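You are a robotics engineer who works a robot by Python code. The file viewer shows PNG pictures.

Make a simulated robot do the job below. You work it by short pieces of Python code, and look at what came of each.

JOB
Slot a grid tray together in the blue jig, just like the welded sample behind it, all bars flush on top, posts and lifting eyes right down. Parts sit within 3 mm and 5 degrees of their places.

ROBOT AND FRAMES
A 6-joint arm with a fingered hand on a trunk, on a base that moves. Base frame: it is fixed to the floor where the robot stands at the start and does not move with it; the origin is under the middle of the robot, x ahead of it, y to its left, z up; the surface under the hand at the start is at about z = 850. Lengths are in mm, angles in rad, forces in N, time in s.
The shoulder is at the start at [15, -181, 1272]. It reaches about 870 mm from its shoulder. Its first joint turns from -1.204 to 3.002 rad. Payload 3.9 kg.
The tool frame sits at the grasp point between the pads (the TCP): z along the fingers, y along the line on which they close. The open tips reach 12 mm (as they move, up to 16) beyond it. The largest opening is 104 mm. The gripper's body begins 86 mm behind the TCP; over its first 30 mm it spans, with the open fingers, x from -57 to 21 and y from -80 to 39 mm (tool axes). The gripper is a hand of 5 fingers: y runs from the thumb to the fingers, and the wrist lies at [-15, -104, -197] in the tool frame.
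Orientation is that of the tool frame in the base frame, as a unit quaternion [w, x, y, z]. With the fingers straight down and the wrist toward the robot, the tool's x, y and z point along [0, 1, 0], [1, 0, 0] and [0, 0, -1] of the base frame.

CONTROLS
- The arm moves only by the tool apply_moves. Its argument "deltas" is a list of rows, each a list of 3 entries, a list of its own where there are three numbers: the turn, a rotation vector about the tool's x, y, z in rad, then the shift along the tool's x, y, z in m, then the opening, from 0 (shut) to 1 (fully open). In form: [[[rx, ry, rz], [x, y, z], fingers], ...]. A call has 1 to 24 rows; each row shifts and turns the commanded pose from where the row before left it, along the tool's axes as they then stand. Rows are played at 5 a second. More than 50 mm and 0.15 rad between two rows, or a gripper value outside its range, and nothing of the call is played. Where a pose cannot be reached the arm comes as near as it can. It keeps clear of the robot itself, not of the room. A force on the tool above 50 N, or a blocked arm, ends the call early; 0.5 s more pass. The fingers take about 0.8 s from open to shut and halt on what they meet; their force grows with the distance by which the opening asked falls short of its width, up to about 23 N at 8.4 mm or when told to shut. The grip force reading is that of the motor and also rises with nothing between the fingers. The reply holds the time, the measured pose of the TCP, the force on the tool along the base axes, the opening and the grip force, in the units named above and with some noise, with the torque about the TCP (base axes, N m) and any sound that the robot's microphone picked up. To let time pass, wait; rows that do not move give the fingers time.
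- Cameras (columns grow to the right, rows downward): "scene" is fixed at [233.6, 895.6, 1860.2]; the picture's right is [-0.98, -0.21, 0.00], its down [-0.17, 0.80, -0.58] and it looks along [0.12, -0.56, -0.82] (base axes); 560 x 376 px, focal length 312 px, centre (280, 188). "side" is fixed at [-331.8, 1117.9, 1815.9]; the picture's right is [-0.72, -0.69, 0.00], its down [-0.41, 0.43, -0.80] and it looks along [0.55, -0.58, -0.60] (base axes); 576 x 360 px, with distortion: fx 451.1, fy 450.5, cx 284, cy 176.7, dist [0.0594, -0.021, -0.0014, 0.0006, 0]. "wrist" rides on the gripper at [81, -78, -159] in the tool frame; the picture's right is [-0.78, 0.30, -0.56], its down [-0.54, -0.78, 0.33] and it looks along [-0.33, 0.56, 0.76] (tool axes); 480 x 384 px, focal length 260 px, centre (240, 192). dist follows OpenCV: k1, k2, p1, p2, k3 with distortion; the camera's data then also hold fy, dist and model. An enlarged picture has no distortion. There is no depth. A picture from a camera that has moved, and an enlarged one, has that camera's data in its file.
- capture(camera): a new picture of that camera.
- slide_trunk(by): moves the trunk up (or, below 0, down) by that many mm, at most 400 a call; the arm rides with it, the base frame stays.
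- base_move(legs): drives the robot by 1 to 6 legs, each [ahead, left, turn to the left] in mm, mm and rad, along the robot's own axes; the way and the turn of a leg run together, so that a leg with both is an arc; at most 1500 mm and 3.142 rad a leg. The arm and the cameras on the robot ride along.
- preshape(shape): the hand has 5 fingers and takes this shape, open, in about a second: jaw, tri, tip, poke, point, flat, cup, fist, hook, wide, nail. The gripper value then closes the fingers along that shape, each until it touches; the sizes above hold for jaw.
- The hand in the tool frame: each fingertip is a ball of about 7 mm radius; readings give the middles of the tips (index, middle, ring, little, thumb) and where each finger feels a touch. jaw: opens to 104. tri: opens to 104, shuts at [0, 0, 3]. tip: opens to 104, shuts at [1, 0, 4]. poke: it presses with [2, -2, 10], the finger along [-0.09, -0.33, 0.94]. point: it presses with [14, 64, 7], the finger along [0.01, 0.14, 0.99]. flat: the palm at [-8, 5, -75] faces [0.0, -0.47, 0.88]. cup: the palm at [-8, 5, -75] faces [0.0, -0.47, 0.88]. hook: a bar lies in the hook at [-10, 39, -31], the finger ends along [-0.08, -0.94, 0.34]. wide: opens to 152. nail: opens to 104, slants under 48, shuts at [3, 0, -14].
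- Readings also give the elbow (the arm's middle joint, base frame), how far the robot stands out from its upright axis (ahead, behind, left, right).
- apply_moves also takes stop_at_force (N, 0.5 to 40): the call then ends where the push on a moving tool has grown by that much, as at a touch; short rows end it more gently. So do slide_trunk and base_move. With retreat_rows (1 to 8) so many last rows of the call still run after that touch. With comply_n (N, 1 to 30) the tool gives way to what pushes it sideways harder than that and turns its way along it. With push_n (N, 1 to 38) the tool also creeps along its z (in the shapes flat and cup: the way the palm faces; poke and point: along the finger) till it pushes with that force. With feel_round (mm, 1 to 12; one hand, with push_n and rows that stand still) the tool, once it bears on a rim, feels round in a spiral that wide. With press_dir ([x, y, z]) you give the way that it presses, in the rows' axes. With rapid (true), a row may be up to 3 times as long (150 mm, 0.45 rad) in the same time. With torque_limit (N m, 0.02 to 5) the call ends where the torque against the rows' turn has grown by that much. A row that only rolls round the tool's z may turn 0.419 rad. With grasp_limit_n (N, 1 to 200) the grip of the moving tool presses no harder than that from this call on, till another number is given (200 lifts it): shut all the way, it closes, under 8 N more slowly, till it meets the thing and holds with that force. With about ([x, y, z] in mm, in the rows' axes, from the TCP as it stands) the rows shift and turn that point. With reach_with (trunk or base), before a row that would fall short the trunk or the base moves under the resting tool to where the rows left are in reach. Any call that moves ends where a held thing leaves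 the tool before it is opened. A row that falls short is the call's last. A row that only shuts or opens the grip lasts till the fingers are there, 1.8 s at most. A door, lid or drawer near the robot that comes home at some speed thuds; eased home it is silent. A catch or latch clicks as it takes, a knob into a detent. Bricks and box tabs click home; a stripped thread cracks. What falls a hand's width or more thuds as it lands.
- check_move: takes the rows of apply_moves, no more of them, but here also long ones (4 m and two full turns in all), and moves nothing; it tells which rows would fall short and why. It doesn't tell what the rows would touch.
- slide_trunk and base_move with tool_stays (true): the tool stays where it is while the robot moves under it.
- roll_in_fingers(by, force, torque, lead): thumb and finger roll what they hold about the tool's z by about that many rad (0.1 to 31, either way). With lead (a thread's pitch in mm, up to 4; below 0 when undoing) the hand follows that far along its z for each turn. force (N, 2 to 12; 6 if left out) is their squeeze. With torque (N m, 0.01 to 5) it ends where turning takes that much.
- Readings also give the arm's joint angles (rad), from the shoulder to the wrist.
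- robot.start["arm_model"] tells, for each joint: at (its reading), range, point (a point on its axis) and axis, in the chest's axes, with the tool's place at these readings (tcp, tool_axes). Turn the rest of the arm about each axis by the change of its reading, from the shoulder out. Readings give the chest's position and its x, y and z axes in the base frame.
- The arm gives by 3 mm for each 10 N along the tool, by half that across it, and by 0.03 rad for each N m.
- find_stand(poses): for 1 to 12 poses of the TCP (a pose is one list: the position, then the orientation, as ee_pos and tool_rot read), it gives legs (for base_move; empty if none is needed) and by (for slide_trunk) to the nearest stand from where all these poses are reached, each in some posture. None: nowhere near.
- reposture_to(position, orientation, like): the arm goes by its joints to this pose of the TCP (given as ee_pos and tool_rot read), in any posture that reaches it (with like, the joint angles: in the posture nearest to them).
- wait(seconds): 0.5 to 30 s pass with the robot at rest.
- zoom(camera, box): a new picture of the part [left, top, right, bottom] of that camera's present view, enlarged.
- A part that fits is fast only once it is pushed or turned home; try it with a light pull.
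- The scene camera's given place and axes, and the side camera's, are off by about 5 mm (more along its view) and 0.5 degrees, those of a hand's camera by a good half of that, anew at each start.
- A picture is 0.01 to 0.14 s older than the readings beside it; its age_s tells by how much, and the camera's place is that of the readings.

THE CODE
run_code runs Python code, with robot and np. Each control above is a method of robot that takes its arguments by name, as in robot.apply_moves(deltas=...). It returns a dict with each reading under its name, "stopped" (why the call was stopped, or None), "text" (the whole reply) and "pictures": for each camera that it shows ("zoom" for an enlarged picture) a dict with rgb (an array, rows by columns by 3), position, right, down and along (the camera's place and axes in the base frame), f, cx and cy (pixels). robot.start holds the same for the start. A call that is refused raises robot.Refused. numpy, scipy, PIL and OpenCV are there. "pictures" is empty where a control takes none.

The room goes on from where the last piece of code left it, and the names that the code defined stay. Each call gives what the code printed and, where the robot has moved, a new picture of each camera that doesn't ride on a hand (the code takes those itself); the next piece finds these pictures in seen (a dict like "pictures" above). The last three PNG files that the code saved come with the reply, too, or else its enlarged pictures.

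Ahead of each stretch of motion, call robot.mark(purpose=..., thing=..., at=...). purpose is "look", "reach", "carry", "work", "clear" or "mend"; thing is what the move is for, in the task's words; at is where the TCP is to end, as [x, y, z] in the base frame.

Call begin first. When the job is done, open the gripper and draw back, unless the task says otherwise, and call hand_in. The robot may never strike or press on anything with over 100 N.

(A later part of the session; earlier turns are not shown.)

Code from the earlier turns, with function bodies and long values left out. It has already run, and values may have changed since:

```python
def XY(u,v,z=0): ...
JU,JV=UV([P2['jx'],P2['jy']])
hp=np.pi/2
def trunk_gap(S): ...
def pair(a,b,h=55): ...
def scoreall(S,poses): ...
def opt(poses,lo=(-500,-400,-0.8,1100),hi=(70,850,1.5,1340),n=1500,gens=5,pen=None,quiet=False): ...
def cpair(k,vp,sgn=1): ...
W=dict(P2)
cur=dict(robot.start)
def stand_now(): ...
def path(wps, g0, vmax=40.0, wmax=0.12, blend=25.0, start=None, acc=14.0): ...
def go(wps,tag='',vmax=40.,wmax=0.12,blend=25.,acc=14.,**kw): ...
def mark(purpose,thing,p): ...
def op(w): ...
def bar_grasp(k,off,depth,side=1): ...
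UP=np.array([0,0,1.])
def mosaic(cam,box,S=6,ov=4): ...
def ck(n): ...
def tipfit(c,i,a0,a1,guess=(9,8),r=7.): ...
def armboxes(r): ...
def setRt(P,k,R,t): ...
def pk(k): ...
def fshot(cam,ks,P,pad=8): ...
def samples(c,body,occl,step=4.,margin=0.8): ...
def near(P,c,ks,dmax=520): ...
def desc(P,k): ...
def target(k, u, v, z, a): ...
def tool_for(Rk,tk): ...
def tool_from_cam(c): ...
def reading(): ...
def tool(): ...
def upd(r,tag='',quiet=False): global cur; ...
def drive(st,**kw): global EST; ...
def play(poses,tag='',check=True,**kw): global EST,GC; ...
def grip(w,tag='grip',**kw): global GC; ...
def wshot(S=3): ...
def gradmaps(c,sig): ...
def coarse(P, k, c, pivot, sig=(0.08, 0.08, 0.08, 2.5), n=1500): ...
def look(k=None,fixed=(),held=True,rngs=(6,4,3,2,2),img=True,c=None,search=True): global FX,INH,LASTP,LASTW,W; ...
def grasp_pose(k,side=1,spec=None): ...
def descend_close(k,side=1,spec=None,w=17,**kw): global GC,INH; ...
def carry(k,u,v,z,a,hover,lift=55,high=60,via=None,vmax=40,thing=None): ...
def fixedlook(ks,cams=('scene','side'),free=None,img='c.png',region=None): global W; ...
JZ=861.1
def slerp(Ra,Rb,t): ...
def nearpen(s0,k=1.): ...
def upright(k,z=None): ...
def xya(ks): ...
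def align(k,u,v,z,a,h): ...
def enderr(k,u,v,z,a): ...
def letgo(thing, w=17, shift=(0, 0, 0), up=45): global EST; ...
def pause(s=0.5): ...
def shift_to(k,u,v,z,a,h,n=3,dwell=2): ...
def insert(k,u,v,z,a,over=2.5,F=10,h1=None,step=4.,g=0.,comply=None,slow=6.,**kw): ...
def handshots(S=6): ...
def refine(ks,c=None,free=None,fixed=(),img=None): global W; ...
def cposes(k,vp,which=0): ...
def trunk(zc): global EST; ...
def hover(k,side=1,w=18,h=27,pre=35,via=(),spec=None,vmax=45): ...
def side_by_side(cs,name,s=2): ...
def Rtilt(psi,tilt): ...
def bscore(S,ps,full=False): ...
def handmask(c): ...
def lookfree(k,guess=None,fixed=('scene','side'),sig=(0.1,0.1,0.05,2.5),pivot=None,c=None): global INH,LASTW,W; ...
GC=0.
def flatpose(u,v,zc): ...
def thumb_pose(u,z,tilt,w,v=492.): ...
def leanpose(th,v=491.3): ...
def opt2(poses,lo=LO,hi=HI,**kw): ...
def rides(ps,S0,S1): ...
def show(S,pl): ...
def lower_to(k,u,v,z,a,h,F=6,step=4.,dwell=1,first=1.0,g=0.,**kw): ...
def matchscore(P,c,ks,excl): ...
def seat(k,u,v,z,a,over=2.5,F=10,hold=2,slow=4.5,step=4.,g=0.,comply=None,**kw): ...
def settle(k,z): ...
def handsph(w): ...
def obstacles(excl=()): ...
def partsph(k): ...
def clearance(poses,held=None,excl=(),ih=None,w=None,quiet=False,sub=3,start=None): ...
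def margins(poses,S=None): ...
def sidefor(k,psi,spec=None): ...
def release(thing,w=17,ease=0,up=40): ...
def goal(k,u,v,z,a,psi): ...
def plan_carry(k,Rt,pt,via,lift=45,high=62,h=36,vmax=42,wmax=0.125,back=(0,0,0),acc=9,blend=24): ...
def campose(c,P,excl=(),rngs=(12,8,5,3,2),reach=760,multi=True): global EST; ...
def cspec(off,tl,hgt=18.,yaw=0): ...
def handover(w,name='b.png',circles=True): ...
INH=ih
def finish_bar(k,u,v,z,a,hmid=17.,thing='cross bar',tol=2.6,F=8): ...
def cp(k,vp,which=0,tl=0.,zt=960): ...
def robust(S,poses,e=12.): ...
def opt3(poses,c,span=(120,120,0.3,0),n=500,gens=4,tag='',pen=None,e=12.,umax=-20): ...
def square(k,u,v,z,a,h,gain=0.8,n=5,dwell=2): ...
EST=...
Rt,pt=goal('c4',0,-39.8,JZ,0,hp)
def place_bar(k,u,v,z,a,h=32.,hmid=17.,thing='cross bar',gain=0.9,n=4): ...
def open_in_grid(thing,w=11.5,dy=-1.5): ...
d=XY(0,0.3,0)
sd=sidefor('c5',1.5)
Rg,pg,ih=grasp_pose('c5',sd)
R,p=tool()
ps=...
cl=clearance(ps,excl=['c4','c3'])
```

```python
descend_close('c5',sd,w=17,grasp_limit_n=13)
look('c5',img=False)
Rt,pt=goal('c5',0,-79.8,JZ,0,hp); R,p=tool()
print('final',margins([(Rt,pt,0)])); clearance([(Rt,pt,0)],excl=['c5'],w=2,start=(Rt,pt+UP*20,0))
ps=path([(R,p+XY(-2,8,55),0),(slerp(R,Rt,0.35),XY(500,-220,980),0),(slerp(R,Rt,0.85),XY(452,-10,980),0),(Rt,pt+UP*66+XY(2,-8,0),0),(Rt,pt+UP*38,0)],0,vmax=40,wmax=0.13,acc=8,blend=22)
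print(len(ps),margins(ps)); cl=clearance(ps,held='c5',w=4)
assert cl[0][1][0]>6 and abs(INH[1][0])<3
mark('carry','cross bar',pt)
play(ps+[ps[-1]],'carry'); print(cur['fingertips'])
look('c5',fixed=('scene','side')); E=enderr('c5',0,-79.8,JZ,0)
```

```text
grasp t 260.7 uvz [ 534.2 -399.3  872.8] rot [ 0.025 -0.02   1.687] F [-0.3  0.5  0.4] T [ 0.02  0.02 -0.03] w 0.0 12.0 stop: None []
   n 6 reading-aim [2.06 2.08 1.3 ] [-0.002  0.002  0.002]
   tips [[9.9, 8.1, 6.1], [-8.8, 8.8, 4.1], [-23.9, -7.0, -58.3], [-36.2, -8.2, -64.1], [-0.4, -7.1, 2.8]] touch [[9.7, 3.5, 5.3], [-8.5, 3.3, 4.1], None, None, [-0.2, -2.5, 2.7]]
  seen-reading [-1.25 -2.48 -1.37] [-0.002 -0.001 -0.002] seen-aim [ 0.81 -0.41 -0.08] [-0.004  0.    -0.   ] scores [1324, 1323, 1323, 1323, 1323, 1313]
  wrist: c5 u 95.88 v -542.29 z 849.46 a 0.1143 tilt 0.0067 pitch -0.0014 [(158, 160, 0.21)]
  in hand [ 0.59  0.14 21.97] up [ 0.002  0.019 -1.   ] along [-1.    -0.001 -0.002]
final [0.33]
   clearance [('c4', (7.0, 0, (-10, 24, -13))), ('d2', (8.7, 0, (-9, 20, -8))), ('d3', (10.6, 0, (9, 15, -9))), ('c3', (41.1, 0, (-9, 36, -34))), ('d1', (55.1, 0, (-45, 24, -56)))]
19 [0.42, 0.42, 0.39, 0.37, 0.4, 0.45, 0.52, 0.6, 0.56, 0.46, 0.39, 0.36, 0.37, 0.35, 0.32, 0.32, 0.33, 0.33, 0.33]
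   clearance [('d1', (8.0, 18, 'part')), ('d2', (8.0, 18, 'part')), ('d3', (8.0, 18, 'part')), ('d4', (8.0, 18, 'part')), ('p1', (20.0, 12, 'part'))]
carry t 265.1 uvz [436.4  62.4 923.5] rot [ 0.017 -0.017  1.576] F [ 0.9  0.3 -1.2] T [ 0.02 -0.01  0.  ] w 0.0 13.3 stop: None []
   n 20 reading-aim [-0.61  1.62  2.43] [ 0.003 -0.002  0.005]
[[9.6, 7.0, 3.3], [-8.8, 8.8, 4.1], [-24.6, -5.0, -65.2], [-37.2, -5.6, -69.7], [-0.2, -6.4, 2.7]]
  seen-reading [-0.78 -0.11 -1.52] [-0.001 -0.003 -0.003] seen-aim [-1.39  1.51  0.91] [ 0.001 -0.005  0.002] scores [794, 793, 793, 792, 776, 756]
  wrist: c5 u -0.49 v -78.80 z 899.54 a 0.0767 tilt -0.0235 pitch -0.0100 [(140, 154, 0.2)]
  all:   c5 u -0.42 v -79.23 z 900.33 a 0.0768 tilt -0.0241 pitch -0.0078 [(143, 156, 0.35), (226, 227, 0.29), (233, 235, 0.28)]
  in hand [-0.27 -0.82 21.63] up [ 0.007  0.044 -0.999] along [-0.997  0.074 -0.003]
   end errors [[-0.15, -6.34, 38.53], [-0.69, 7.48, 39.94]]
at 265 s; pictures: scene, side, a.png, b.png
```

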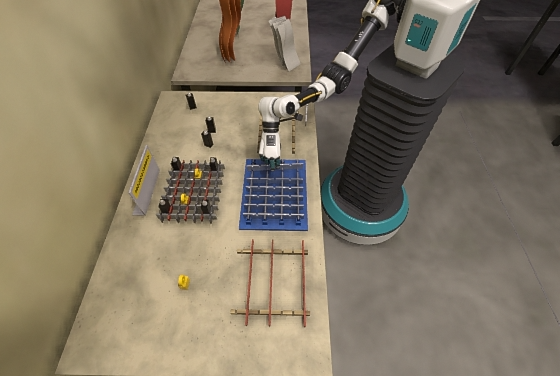

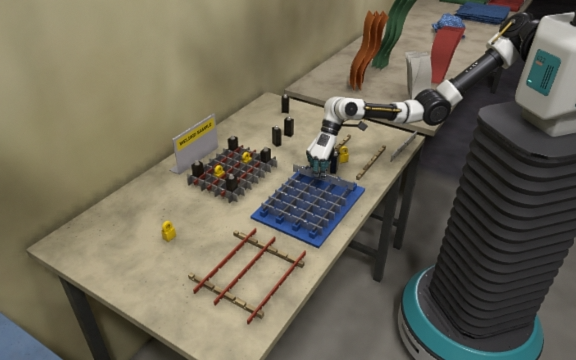

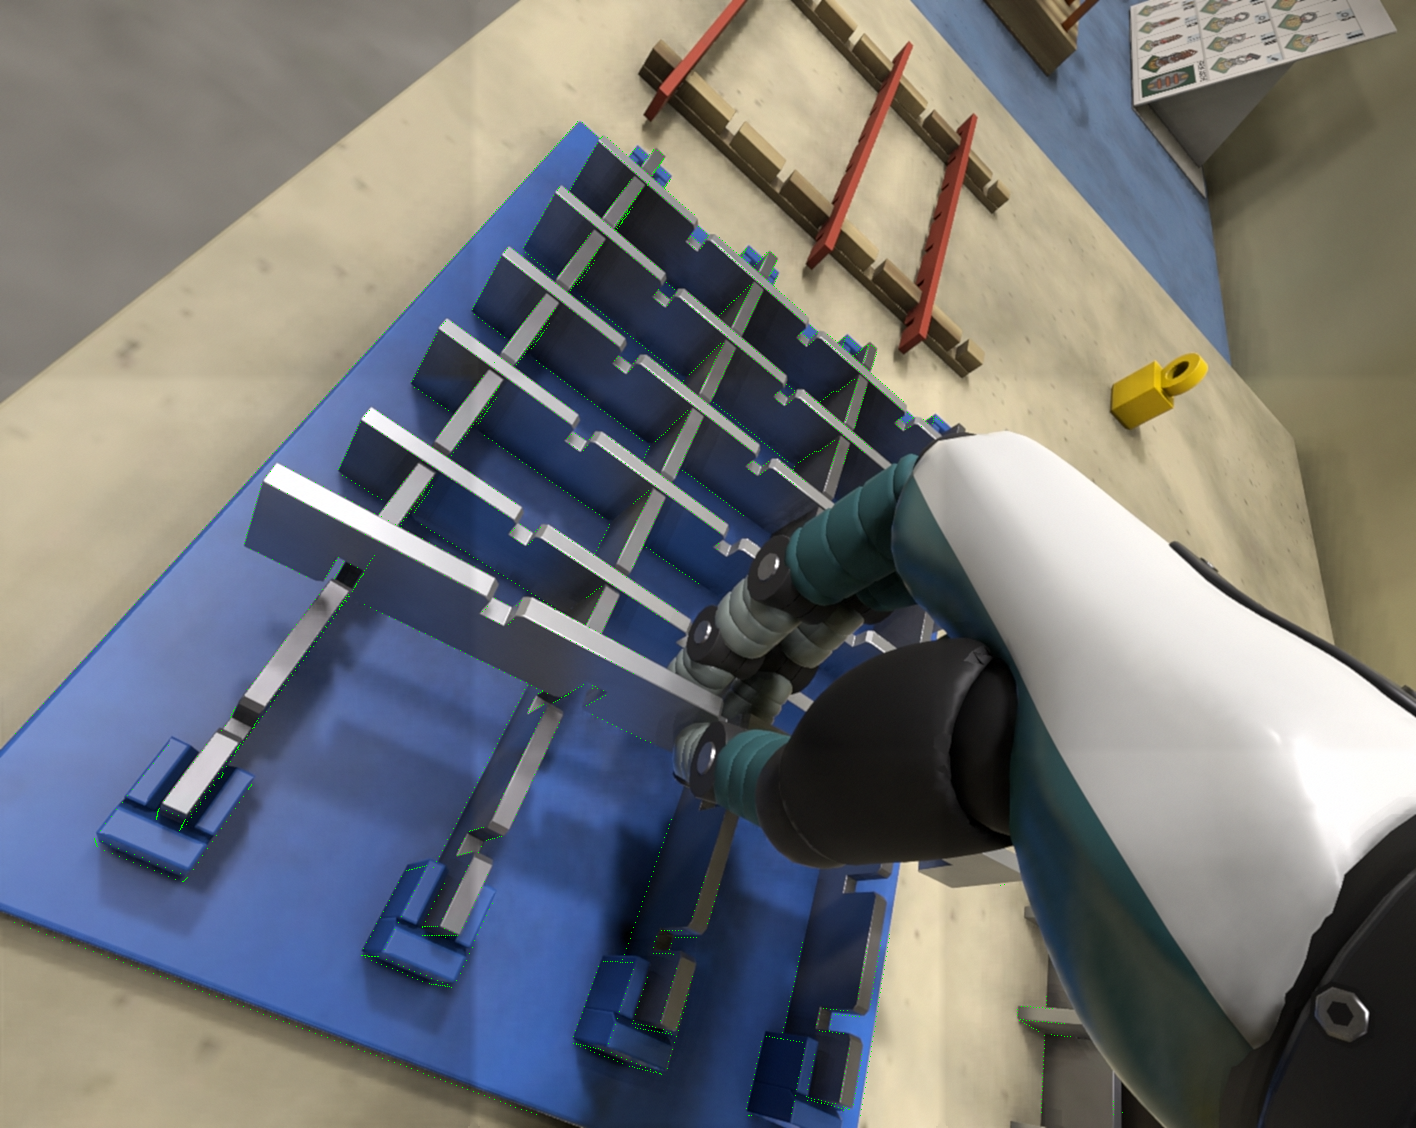

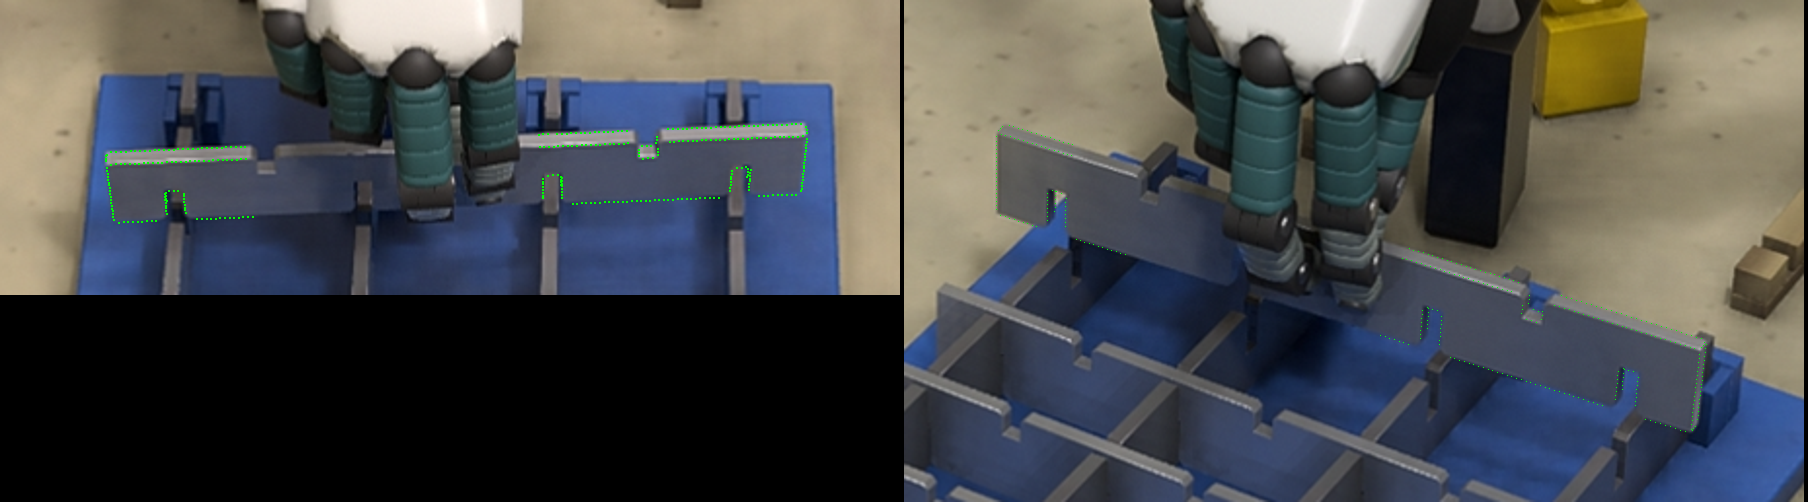

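```python
place_bar('c5',0,-79.8,JZ,0,gain=0.88);
```

```text
align t 266.4 uvz [437.1  60.7 916.8] rot [ 0.045 -0.023  1.506] F [-0.4 -0.3 -3.5] T [-0.01  0.03  0.01] w 0.0 12.6 stop: None []
   n 6 reading-aim [ 0.84 -0.58  2.05] [-0.001  0.009  0.001]
   tips [[9.6, 7.0, 3.3], [-8.8, 8.8, 4.1], [-25.3, -3.6, -65.7], [-37.2, -5.6, -69.7], [-0.2, -7.2, 3.0]]
  seen-reading [-0.87  0.57 -2.78] [-0.    -0.002 -0.003] seen-aim [-0.03 -0.02 -0.73] [-0.001  0.006 -0.003] scores [863, 863, 863, 858, 842, 807]
  wrist: c5 u -0.43 v -79.41 z 891.43 a -0.0067 tilt 0.0059 pitch 0.0023 [(143, 155, 0.23)]
  all:   c5 u -0.38 v -79.83 z 892.28 a -0.0066 tilt 0.0055 pitch 0.0025 [(140, 154, 0.44), (225, 230, 0.22), (223, 224, 0.25)]
  in hand [-0.07 -0.82 21.72] up [ 0.01   0.038 -0.999] along [-0.998  0.061 -0.008]
   end errors [[-0.37, 0.57, 31.41], [-0.38, -0.62, 30.96]]
lower t 268.2 uvz [437.8  61.  900.7] rot [ 0.038 -0.029  1.508] F [-0.3  0.5 -2.7] T [ 0.01 -0.02 -0.03] w 0.0 12.7 stop: None []
   n 7 reading-aim [ 1.21 -0.43  0.86] [ 0.005 -0.003 -0.002]
   tips [[9.6, 7.0, 3.3], [-8.8, 8.8, 4.1], [-25.3, -3.6, -65.7], [-37.2, -5.6, -69.7], [-0.2, -7.2, 3.0]]
  seen-reading [-1.26 -0.22 -1.21] [ 0.    -0.001 -0.004] seen-aim [-0.05 -0.66 -0.35] [ 0.005 -0.004 -0.005] scores [850, 849, 849, 848, 826, 813]
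  wrist: c5 u -0.10 v -79.88 z 876.80 a -0.0057 tilt 0.0064 pitch -0.0014 [(143, 151, 0.17)]
  all:   c5 u -0.04 v -80.38 z 877.74 a -0.0058 tilt 0.0056 pitch -0.0010 [(145, 156, 0.35), (232, 233, 0.23), (202, 203, 0.28)]
  in hand [ 0.   -0.86 21.74] up [ 0.007  0.037 -0.999] along [-0.998  0.061 -0.005]
   end errors [[-0.04, -0.06, 16.55], [-0.04, -1.11, 16.73]]
seat t 270.3 uvz [436.7  62.1 885.1] rot [ 0.033 -0.019  1.516] F [-0.4 -0.  -0.1] T [ 0.01 -0.01  0.  ] w 0.0 13.0 stop: None []
   n 9 reading-aim [0.09 0.65 4.25] [-0.004  0.003  0.006]
   tips [[9.6, 7.0, 3.3], [-8.8, 8.8, 4.1], [-25.3, -3.6, -65.7], [-37.2, -5.6, -69.7], [-0.2, -7.2, 3.0]]
  seen-reading [-0.08 -0.19 -1.82] [ 0.002 -0.002 -0.003] seen-aim [0.01 0.46 2.43] [-0.002  0.001  0.003] scores [818, 806, 786, 752, 746, 720]
  wrist: c5 u -0.12 v -78.92 z 860.91 a 0.0001 tilt 0.0048 pitch -0.0011 [(114, 121, 0.33)]
  all:   c5 u -0.07 v -79.33 z 861.69 a 0.0002 tilt 0.0067 pitch 0.0008 [(124, 133, 0.36), (197, 207, 0.17), (174, 176, 0.23)]
  in hand [ 0.07 -0.8  21.57] up [ 0.007  0.029 -1.   ] along [-0.998  0.058 -0.005]
   end errors [[-0.07, 0.45, 0.66], [-0.07, 0.49, 0.52]]
at 270 s; pictures: scene, side, a.png, b.png
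```

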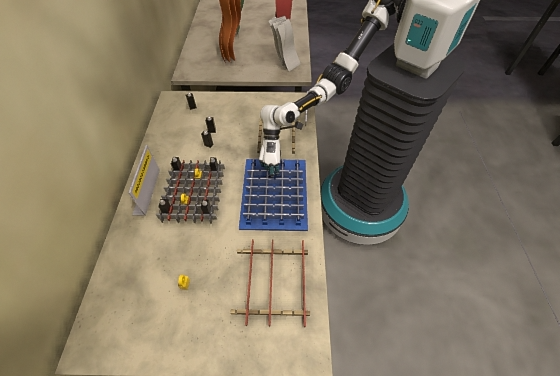

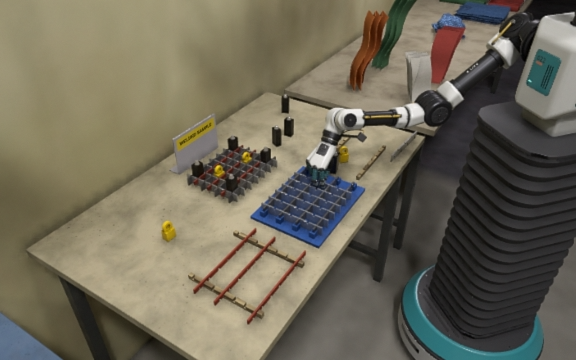

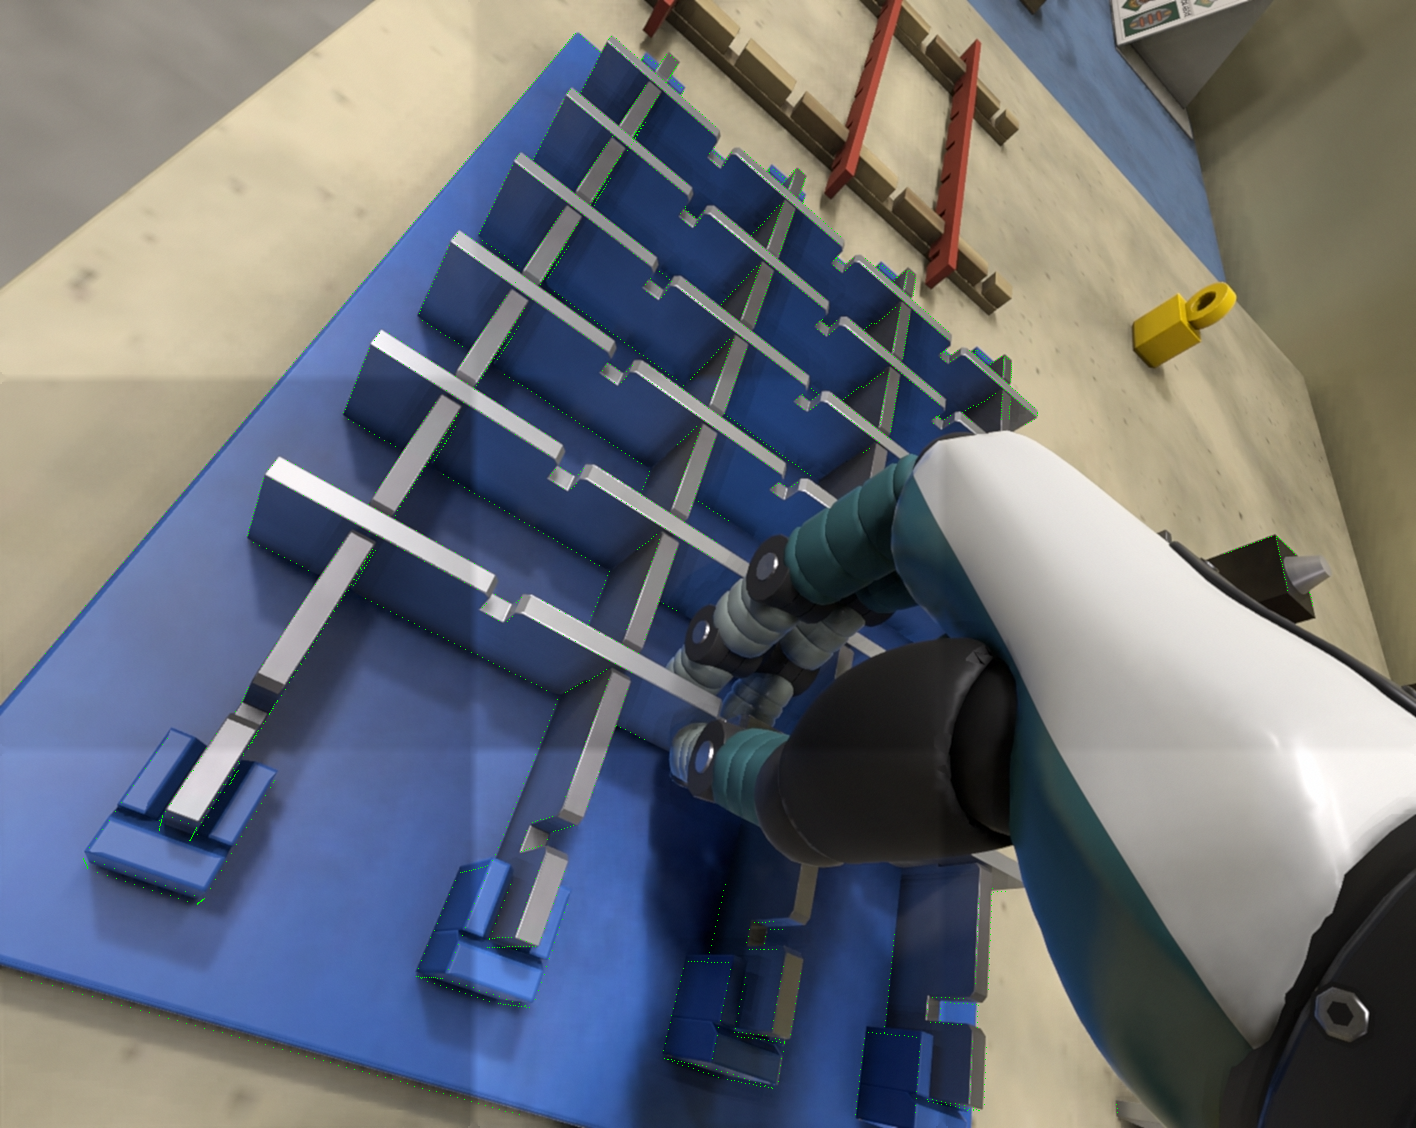

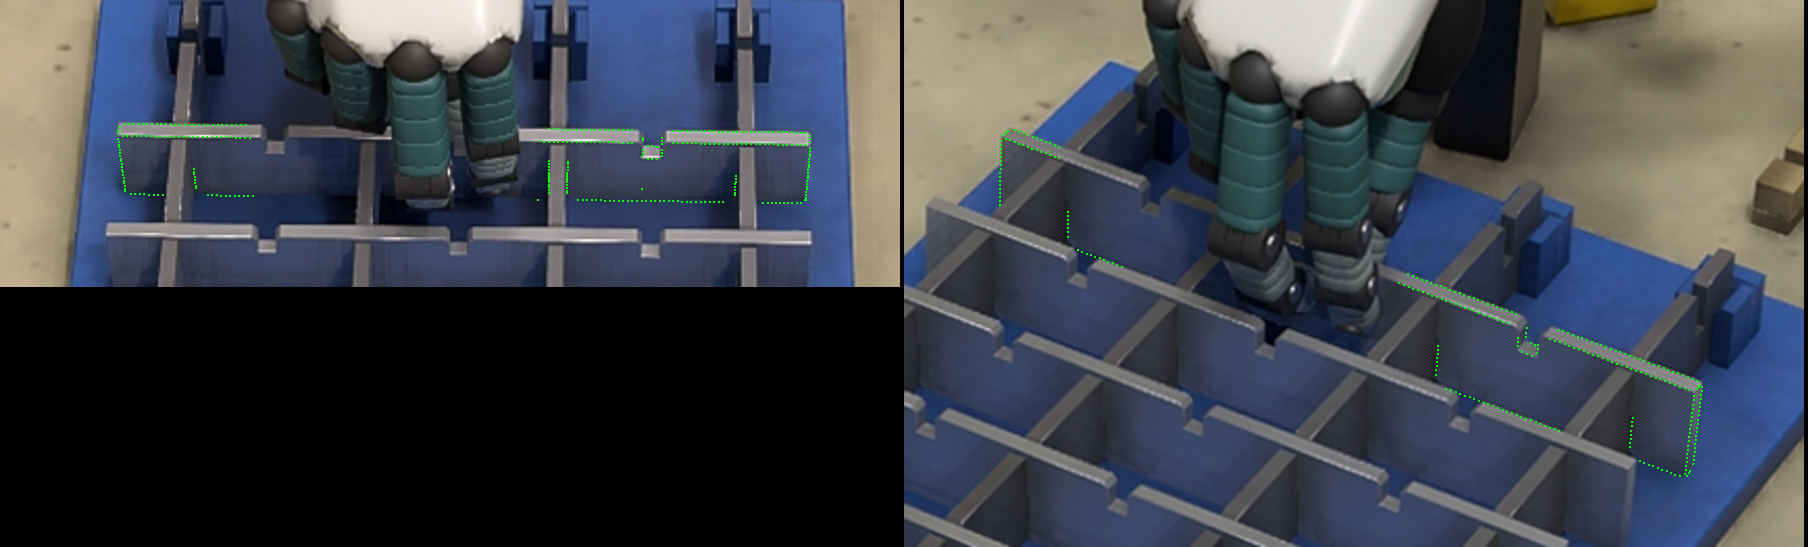

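```python
settle('c5',JZ); S3=stand_now()
def c6path(tl): return [(295.6,-347,871,-0.07,tl),(297,-345,915,-0.07,tl),(320,-230,950,0.3,tl),(360,-110,978,0.8,0.2),(405,-20,978,1.3,0.15),(JU,JV-120,950,hp,0.1),(JU,JV-120,883,hp,0.1),(JU,JV-120,883,1.42,0.05),(JU,JV-120,883,1.65,0.05)]
for tl in(0.15,0.22,0.3):
    S4=opt3(c6path(tl),(-190,-200,0.72,1329),span=(120,160,0.35,0),tag=f'c6 {tl}',e=8.,n=700)
```

```text
c6 0.15 [-184.08 -265.38    0.85 1329.  ] 0.232 [ 297.   -345.    915.     -0.07    0.15]
   c6 0.22 [-183.42 -277.85    0.88 1329.  ] 0.252 [ 320.   -230.    950.      0.3     0.22]
   c6 0.3 [-195.49 -296.01    1.01 1329.  ] 0.27 [ 320.  -230.   950.     0.3    0.3]
at 270 s; pictures: none, as the robot has not moved
```

```python
S4=np.array([-184.,-270.,0.86,1329.]); spec6=cspec(0,0.17); sd=sidefor('c6',0,spec6); Rg,pg,ih=grasp_pose('c6',sd,spec6)
print(robust(S4[None],c6path(0.17),8.))
open_in_grid('cross bar'); R,p=tool()
ps=path([(R,p+UP*30,op(11.5)),(Rtilt(1.48,0.06),XY(430,58,950),op(18))],GC,vmax=30,acc=10,blend=10)
clearance(ps,excl=['c5','c4']); play(ps,'rise')
mark('reach','cross bar',pg)
drive(S4[:3]); look(None,img=True); refine(['c7','c1','c2','c3','c4','c5']); fixedlook(['c6'],free=xya(['c6']),img=None)
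Rg,pg,ih=grasp_pose('c6',sd,spec6); R,p=tool()
ps=path([(slerp(R,Rg,0.5),XY(335,-120,955),op(18)),(Rg,pg+UP*58+XY(2,14,0),op(18)),(Rg,pg+UP*29,op(18))],GC,vmax=45,wmax=0.13,acc=10,blend=22)
print(len(ps),margins(ps+[(Rg,pg,0)])); cl=clearance(ps)
```

```text
(array([0.239]), array([1]))
open t 271.2 uvz [437.7  59.1 883.4] rot [ 0.034 -0.017  1.518] F [ 0.1 -0.1  0.4] T [ 0.   -0.03 -0.02] w 8.6 0.0 stop: None []
   n 2 reading-aim [ 1.23 -1.27 -0.33] [-0.002  0.004  0.005]
   tips [[9.1, 11.7, 3.9], [-9.5, 12.8, 4.5], [-24.0, -5.5, -65.3], [-37.2, -5.6, -69.7], [-0.5, -13.9, 2.9]] None
   clearance [('d2', (8.5, 0, (-9, 24, -8))), ('d3', (11.7, 0, (9, 19, -8))), ('c3', (41.9, 0, (-9, 35, -28))), ('p1', (54.1, 0, (-40, -60, -104))), ('d1', (56.8, 0, (-45, 24, -56)))]
rise t 272.7 uvz [431.3  58.2 948.4] rot [ 0.043 -0.045  1.486] F [0.1 0.3 0.1] T [0.02 0.03 0.  ] w 15.9 0.1 stop: None []
   n 5 reading-aim [ 1.35  0.22 -1.6 ] [-0.004  0.001  0.006]
base t 274.4 uvz [370.8  86.  948.5] rot [ 0.044 -0.043  1.48 ] F [-1.1 -0.6  0.2] T [0.   0.02 0.02] w 15.9 0.1 stop: None []
  stand [-187.299 -269.187    0.856 1328.   ]
  seen-reading [-1.61  0.21 -0.56] [-0.001 -0.002 -0.003] seen-aim [-1.61  0.21 -0.56] [-0.001 -0.002 -0.003] scores [759, 757, 757, 756, 756, 751]
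   c7 u 0.17 v 120.61 z 861.10 a -0.0000 tilt 0.0000 pitch 0.0000 [(117, 129, 0.28)]
   c1 u 0.46 v 81.13 z 861.10 a 0.0007 tilt 0.0000 pitch 0.0000 [(107, 108, 0.28)]
   c2 u 0.42 v 40.41 z 861.10 a 0.0025 tilt 0.0000 pitch 0.0000 [(89, 92, 0.25)]
   c3 u 0.31 v 0.34 z 861.10 a 0.0018 tilt 0.0000 pitch 0.0000 [(73, 81, 0.14)]
   c4 u 0.36 v -39.47 z 861.10 a 0.0032 tilt 0.0000 pitch 0.0000 [(112, 116, 0.14)]
   c5 u -0.01 v -79.29 z 861.10 a 0.0004 tilt 0.0000 pitch 0.0000 [(222, 229, 0.2)]
   c6 u -140.33 v -488.72 z 850.00 a 1.4962 tilt 0.0000 pitch 0.0000 [None, (44, 54, 0.09)]
17 [0.24, 0.19, 0.14, 0.1, 0.06, 0.06, 0.1, 0.15, 0.2, 0.25, 0.29, 0.26, 0.24, 0.23, 0.25, 0.29, 0.3, 0.4]
   clearance [('c6', (11.0, 16, (0, -17, 6))), ('c5', (43.0, 0, (0, -17, 6))), ('d4', (44.9, 3, (0, -17, 6))), ('c4', (44.9, 0, (-9, 17, 6))), ('d3', (50.2, 0, (-9, 17, 6)))]
at 274 s; pictures: scene, side, a.png
```

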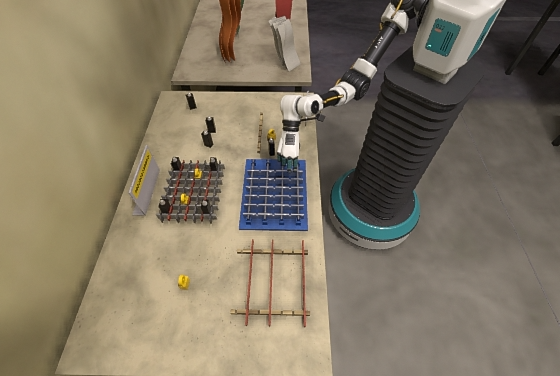

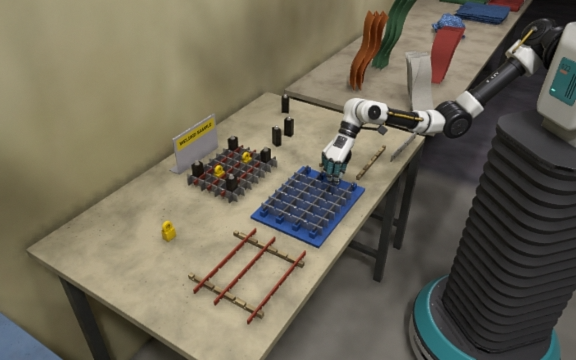

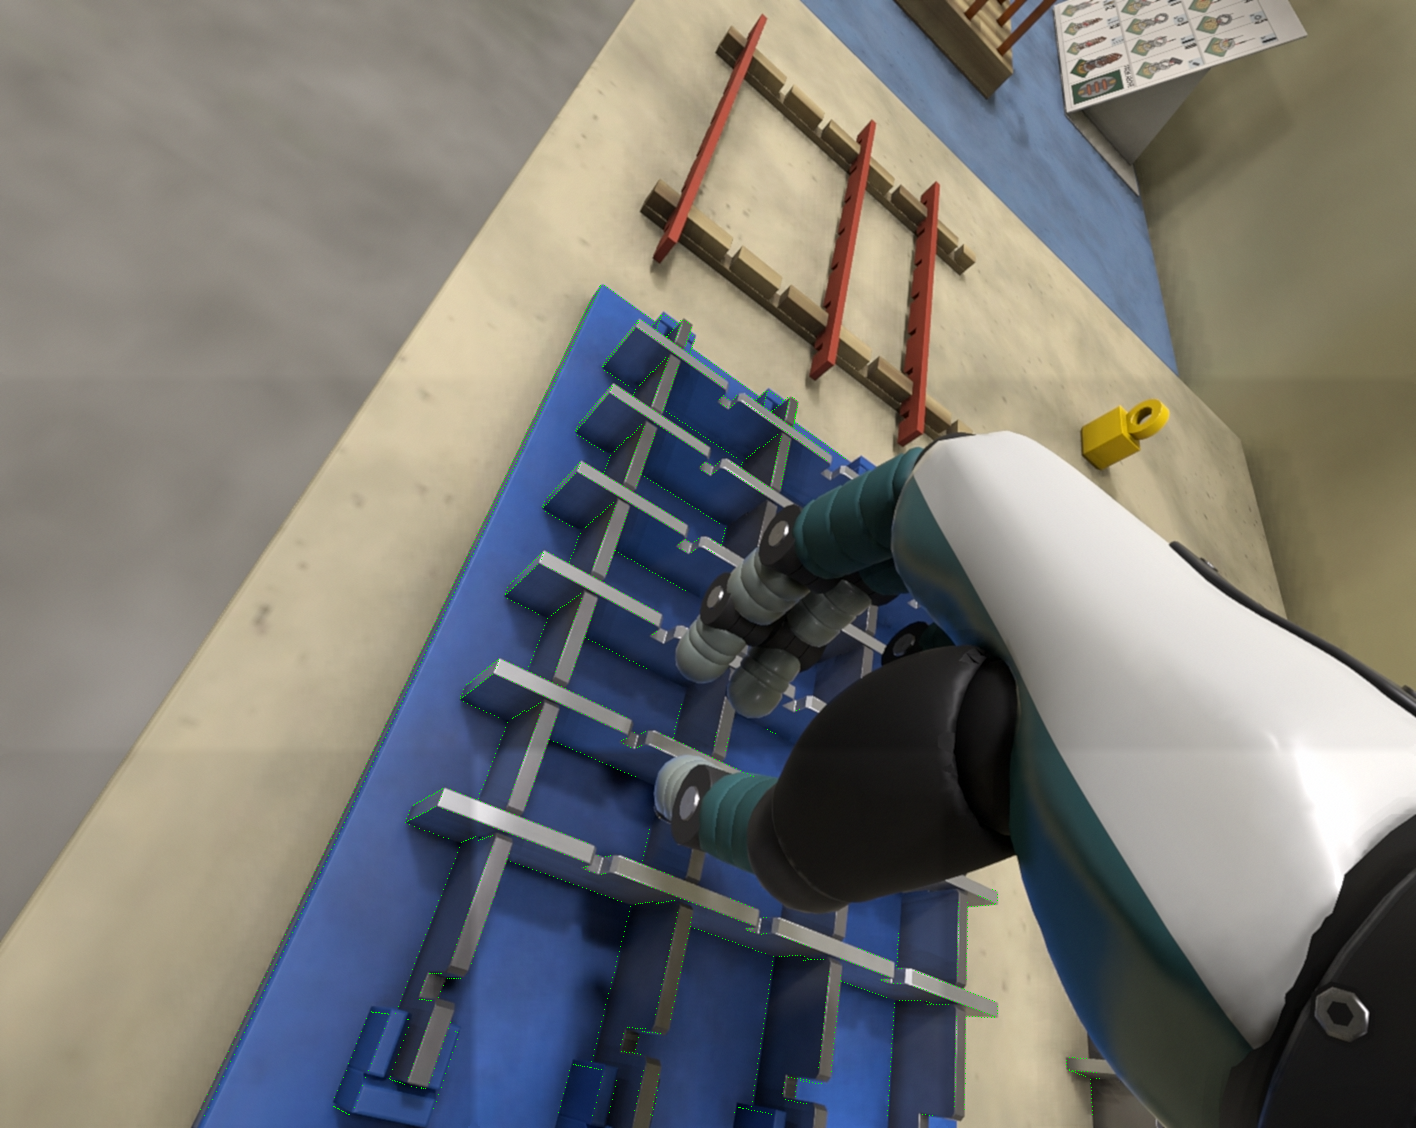

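```python
S4=stand_now()
for t,via in((0.5,(335,-120,955)),(0.35,(335,-120,945)),(0.3,(360,-120,945)),(0.4,(375,-120,955)),(0.45,(385,-150,960))):
    ps=path([(slerp(R,Rg,t),XY(*via),op(18)),(Rg,pg+UP*58+XY(6,14,0),op(18)),(Rg,pg+UP*29,op(18))],GC,vmax=45,wmax=0.13,acc=10,blend=22)
    print(t,via,len(ps),margins(ps)); cl=clearance(ps,quiet=True); print([x for x in cl if x[0] in('p1','e2')])
show(S4,[(355,0,950,1.15,0.08),(350,-30,950,1.1,0.08)])
```

```text
0.5 (335, -120, 955) 17 [0.24, 0.19, 0.14, 0.1, 0.06, 0.06, 0.1, 0.15, 0.2, 0.25, 0.29, 0.27, 0.25, 0.24, 0.26, 0.29, 0.3]
[]
0.35 (335, -120, 945) 18 [0.24, 0.19, 0.15, 0.13, 0.15, 0.22, 0.3, 0.34, 0.35, 0.31, 0.29, 0.27, 0.25, 0.24, 0.24, 0.26, 0.29, 0.3]
[]
0.3 (360, -120, 945) 18 [0.24, 0.21, 0.18, 0.17, 0.22, 0.32, 0.41, 0.44, 0.39, 0.34, 0.31, 0.28, 0.26, 0.24, 0.24, 0.26, 0.29, 0.3]
[]
0.4 (375, -120, 955) 17 [0.24, 0.21, 0.17, 0.17, 0.2, 0.27, 0.36, 0.39, 0.4, 0.35, 0.31, 0.27, 0.25, 0.24, 0.26, 0.29, 0.3]
[('p1', (48.6, 5, (-9, 17, 6)))]
0.45 (385, -150, 960) 17 [0.24, 0.21, 0.18, 0.18, 0.22, 0.3, 0.42, 0.47, 0.4, 0.35, 0.31, 0.28, 0.25, 0.24, 0.26, 0.29, 0.3]
[('p1', (44.7, 5, (-9, 17, 6)))]
[355.     0.   950.     1.15   0.08] [0.09] [ 0.39  0.14  1.68  0.33 -1.35 -0.25] [12.] [0.45]
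[350.   -30.   950.     1.1    0.08] [0.11] [ 0.31  0.19  1.79  0.34 -1.36 -0.18] [17.] [0.42]
at 274 s; pictures: none, as the robot has not moved
```

```python
ps=path([(slerp(R,Rg,0.33),XY(372,-120,950),op(18)),(Rg,pg+UP*58+XY(6,14,0),op(18)),(Rg,pg+UP*29,op(18))],GC,vmax=45,wmax=0.13,acc=10,blend=22)
print(margins(ps)); cl=clearance(ps); assert cl[0][1][0]>8
play(ps+[ps[-1]],'hover'); print(cur['fingertips'])
look(None); refine(['c6'],img='a.png',fixed=('scene','side'))
```

```text
[0.24, 0.21, 0.18, 0.18, 0.22, 0.32, 0.41, 0.44, 0.41, 0.36, 0.32, 0.29, 0.27, 0.25, 0.24, 0.26, 0.29, 0.3]
   clearance [('c6', (11.0, 17, (0, -17, 6))), ('c5', (42.9, 0, (0, -17, 6))), ('c4', (44.8, 0, (-9, 17, 6))), ('d4', (46.1, 3, (0, -17, 6))), ('d3', (49.3, 3, (-9, 17, 6)))]
hover t 279.1 uvz [ 299.  -347.2  901.3] rot [ 0.001 -0.168 -0.067] F [-0.3 -0.   0.1] T [-0.01 -0.03  0.01] w 16.0 0.0 stop: None []
   n 19 reading-aim [3.   0.28 0.96] [0.007 0.    0.008]
[[8.0, 16.1, 4.0], [-9.4, 16.1, 4.4], [-24.5, -7.1, -54.8], [-35.9, -8.2, -61.4], [-0.6, -16.7, 3.1]]
  seen-reading [-1.62 -1.83 -1.11] [ 0.002  0.007 -0.001] seen-aim [ 1.38 -1.56 -0.15] [0.008 0.007 0.007] scores [120, 120, 120, 120, 120, 120]
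   c6 u -140.40 v -488.69 z 850.00 a 1.4958 tilt 0.0000 pitch 0.0000 [(168, 171, 0.21), (157, 159, 0.24), (125, 156, 0.2)]
at 279 s; pictures: scene, side, a.png
```

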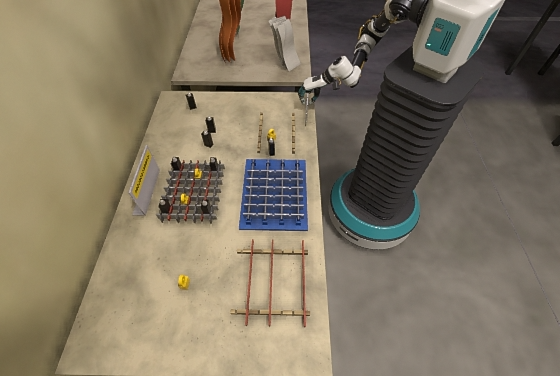

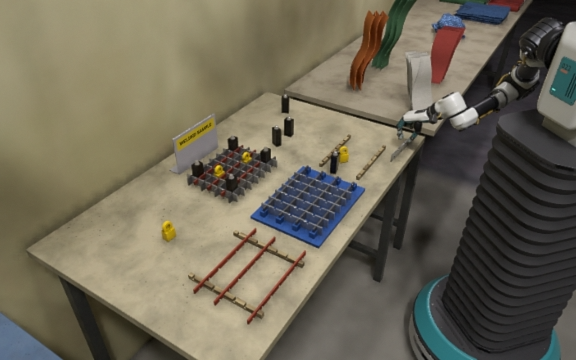

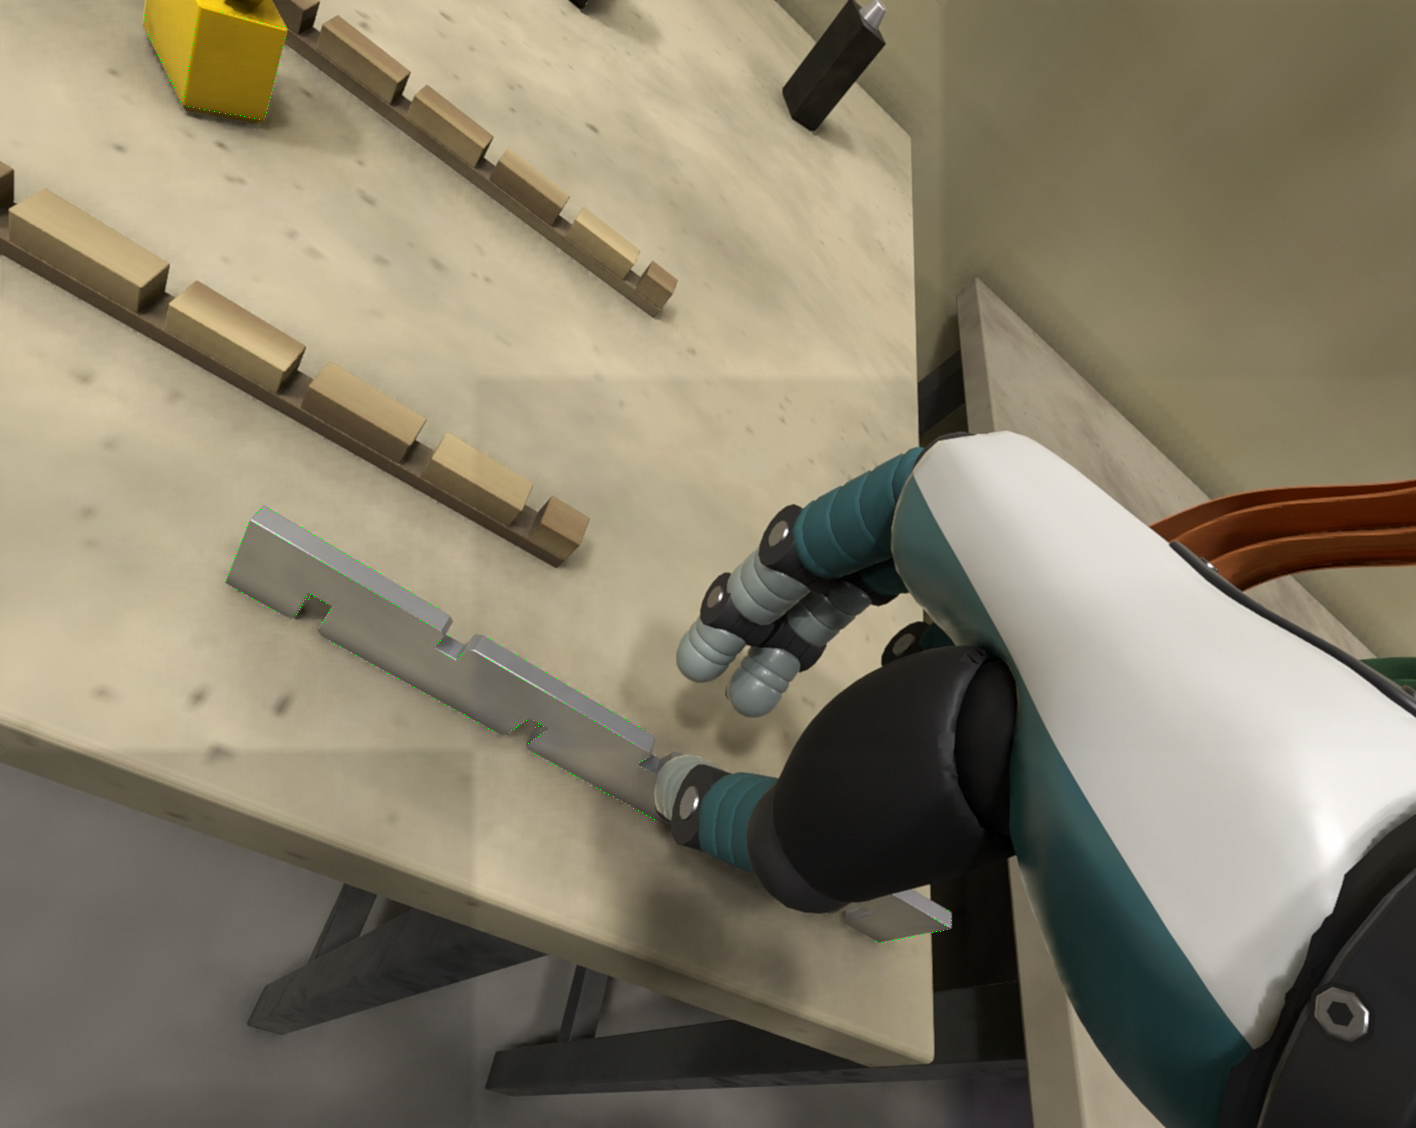

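```python
descend_close('c6',sd,spec=spec6,w=17,grasp_limit_n=13)
e=EST; look('c6',fixed=('scene',)); EST=(e[0],EST[1])
Rt,pt=goal('c6',0,-119.8,JZ,0,hp); R,p=tool()
print('final',margins([(Rt,pt,0)])); clearance([(Rt,pt,0)],excl=['c6'],w=2,start=(Rt,pt+UP*20,0))
ps=path([(R,p+XY(4,6,42),0),(slerp(R,Rt,0.22),XY(345,-225,958),0),(slerp(R,Rt,0.55),XY(390,-110,982),0),(slerp(R,Rt,0.9),XY(428,-5,980),0),(Rt,pt+UP*64+XY(0,-3,0),0),(Rt,pt+UP*39,0)],0,vmax=38,wmax=0.125,acc=8,blend=22)
print(len(ps),margins(ps)); cl=clearance(ps,held='c6',w=4)
```

```text
grasp t 281.9 uvz [ 297.  -346.2  873.3] rot [-0.007 -0.174 -0.075] F [-0.1  1.5 -0.8] T [0.05 0.01 0.03] w 0.0 12.8 stop: None []
   n 7 reading-aim [1.02 1.25 1.96] [-0.001 -0.006 -0.001]
   tips [[7.1, 6.9, 4.1], [-10.2, 8.1, 4.3], [-25.0, -7.0, -61.2], [-35.8, -7.7, -67.4], [0.4, -6.8, 3.2]] touch [[7.8, 2.9, 4.5], [-10.4, 2.7, 2.9], None, None, [-0.1, -2.8, 4.3]]
  seen-reading [1.2  0.75 0.16] [ 0.001 -0.    -0.004] seen-aim [2.22 2.   2.12] [ 0.    -0.006 -0.004] scores [8, 8, 8, 8, 7, 6]
  wrist: c6 u -136.93 v -487.36 z 851.31 a 1.4992 tilt -0.0357 pitch -0.0013 [(162, 167, 0.1)]
  all:   c6 u -136.72 v -487.34 z 850.96 a 1.4970 tilt -0.0331 pitch 0.0018 [(164, 168, 0.14), (64, 161, 0.51)]
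  in hand [-0.56 -2.37 22.43] up [ 0.003  0.141 -0.99 ] along [ 1.    -0.006  0.002]
final [0.44]
   clearance [('d2', (10.0, 0, (-9, 20, -8))), ('d3', (10.0, 0, (9, 13, -5))), ('c5', (10.4, 0, (-10, 24, -13))), ('p1', (20.6, 0, (-18, -60, -104))), ('c4', (46.9, 0, (-9, 30, -23)))]
20 [0.38, 0.34, 0.29, 0.27, 0.28, 0.3, 0.33, 0.37, 0.4, 0.39, 0.38, 0.38, 0.37, 0.37, 0.38, 0.4, 0.43, 0.44, 0.44, 0.44]
   clearance [('d4', (9.0, 19, 'part')), ('d3', (9.0, 19, 'part')), ('d2', (9.0, 19, 'part')), ('d1', (9.0, 19, 'part')), ('p1', (20.4, 13, 'part'))]
at 282 s; pictures: scene, side, a.png, b.png
```

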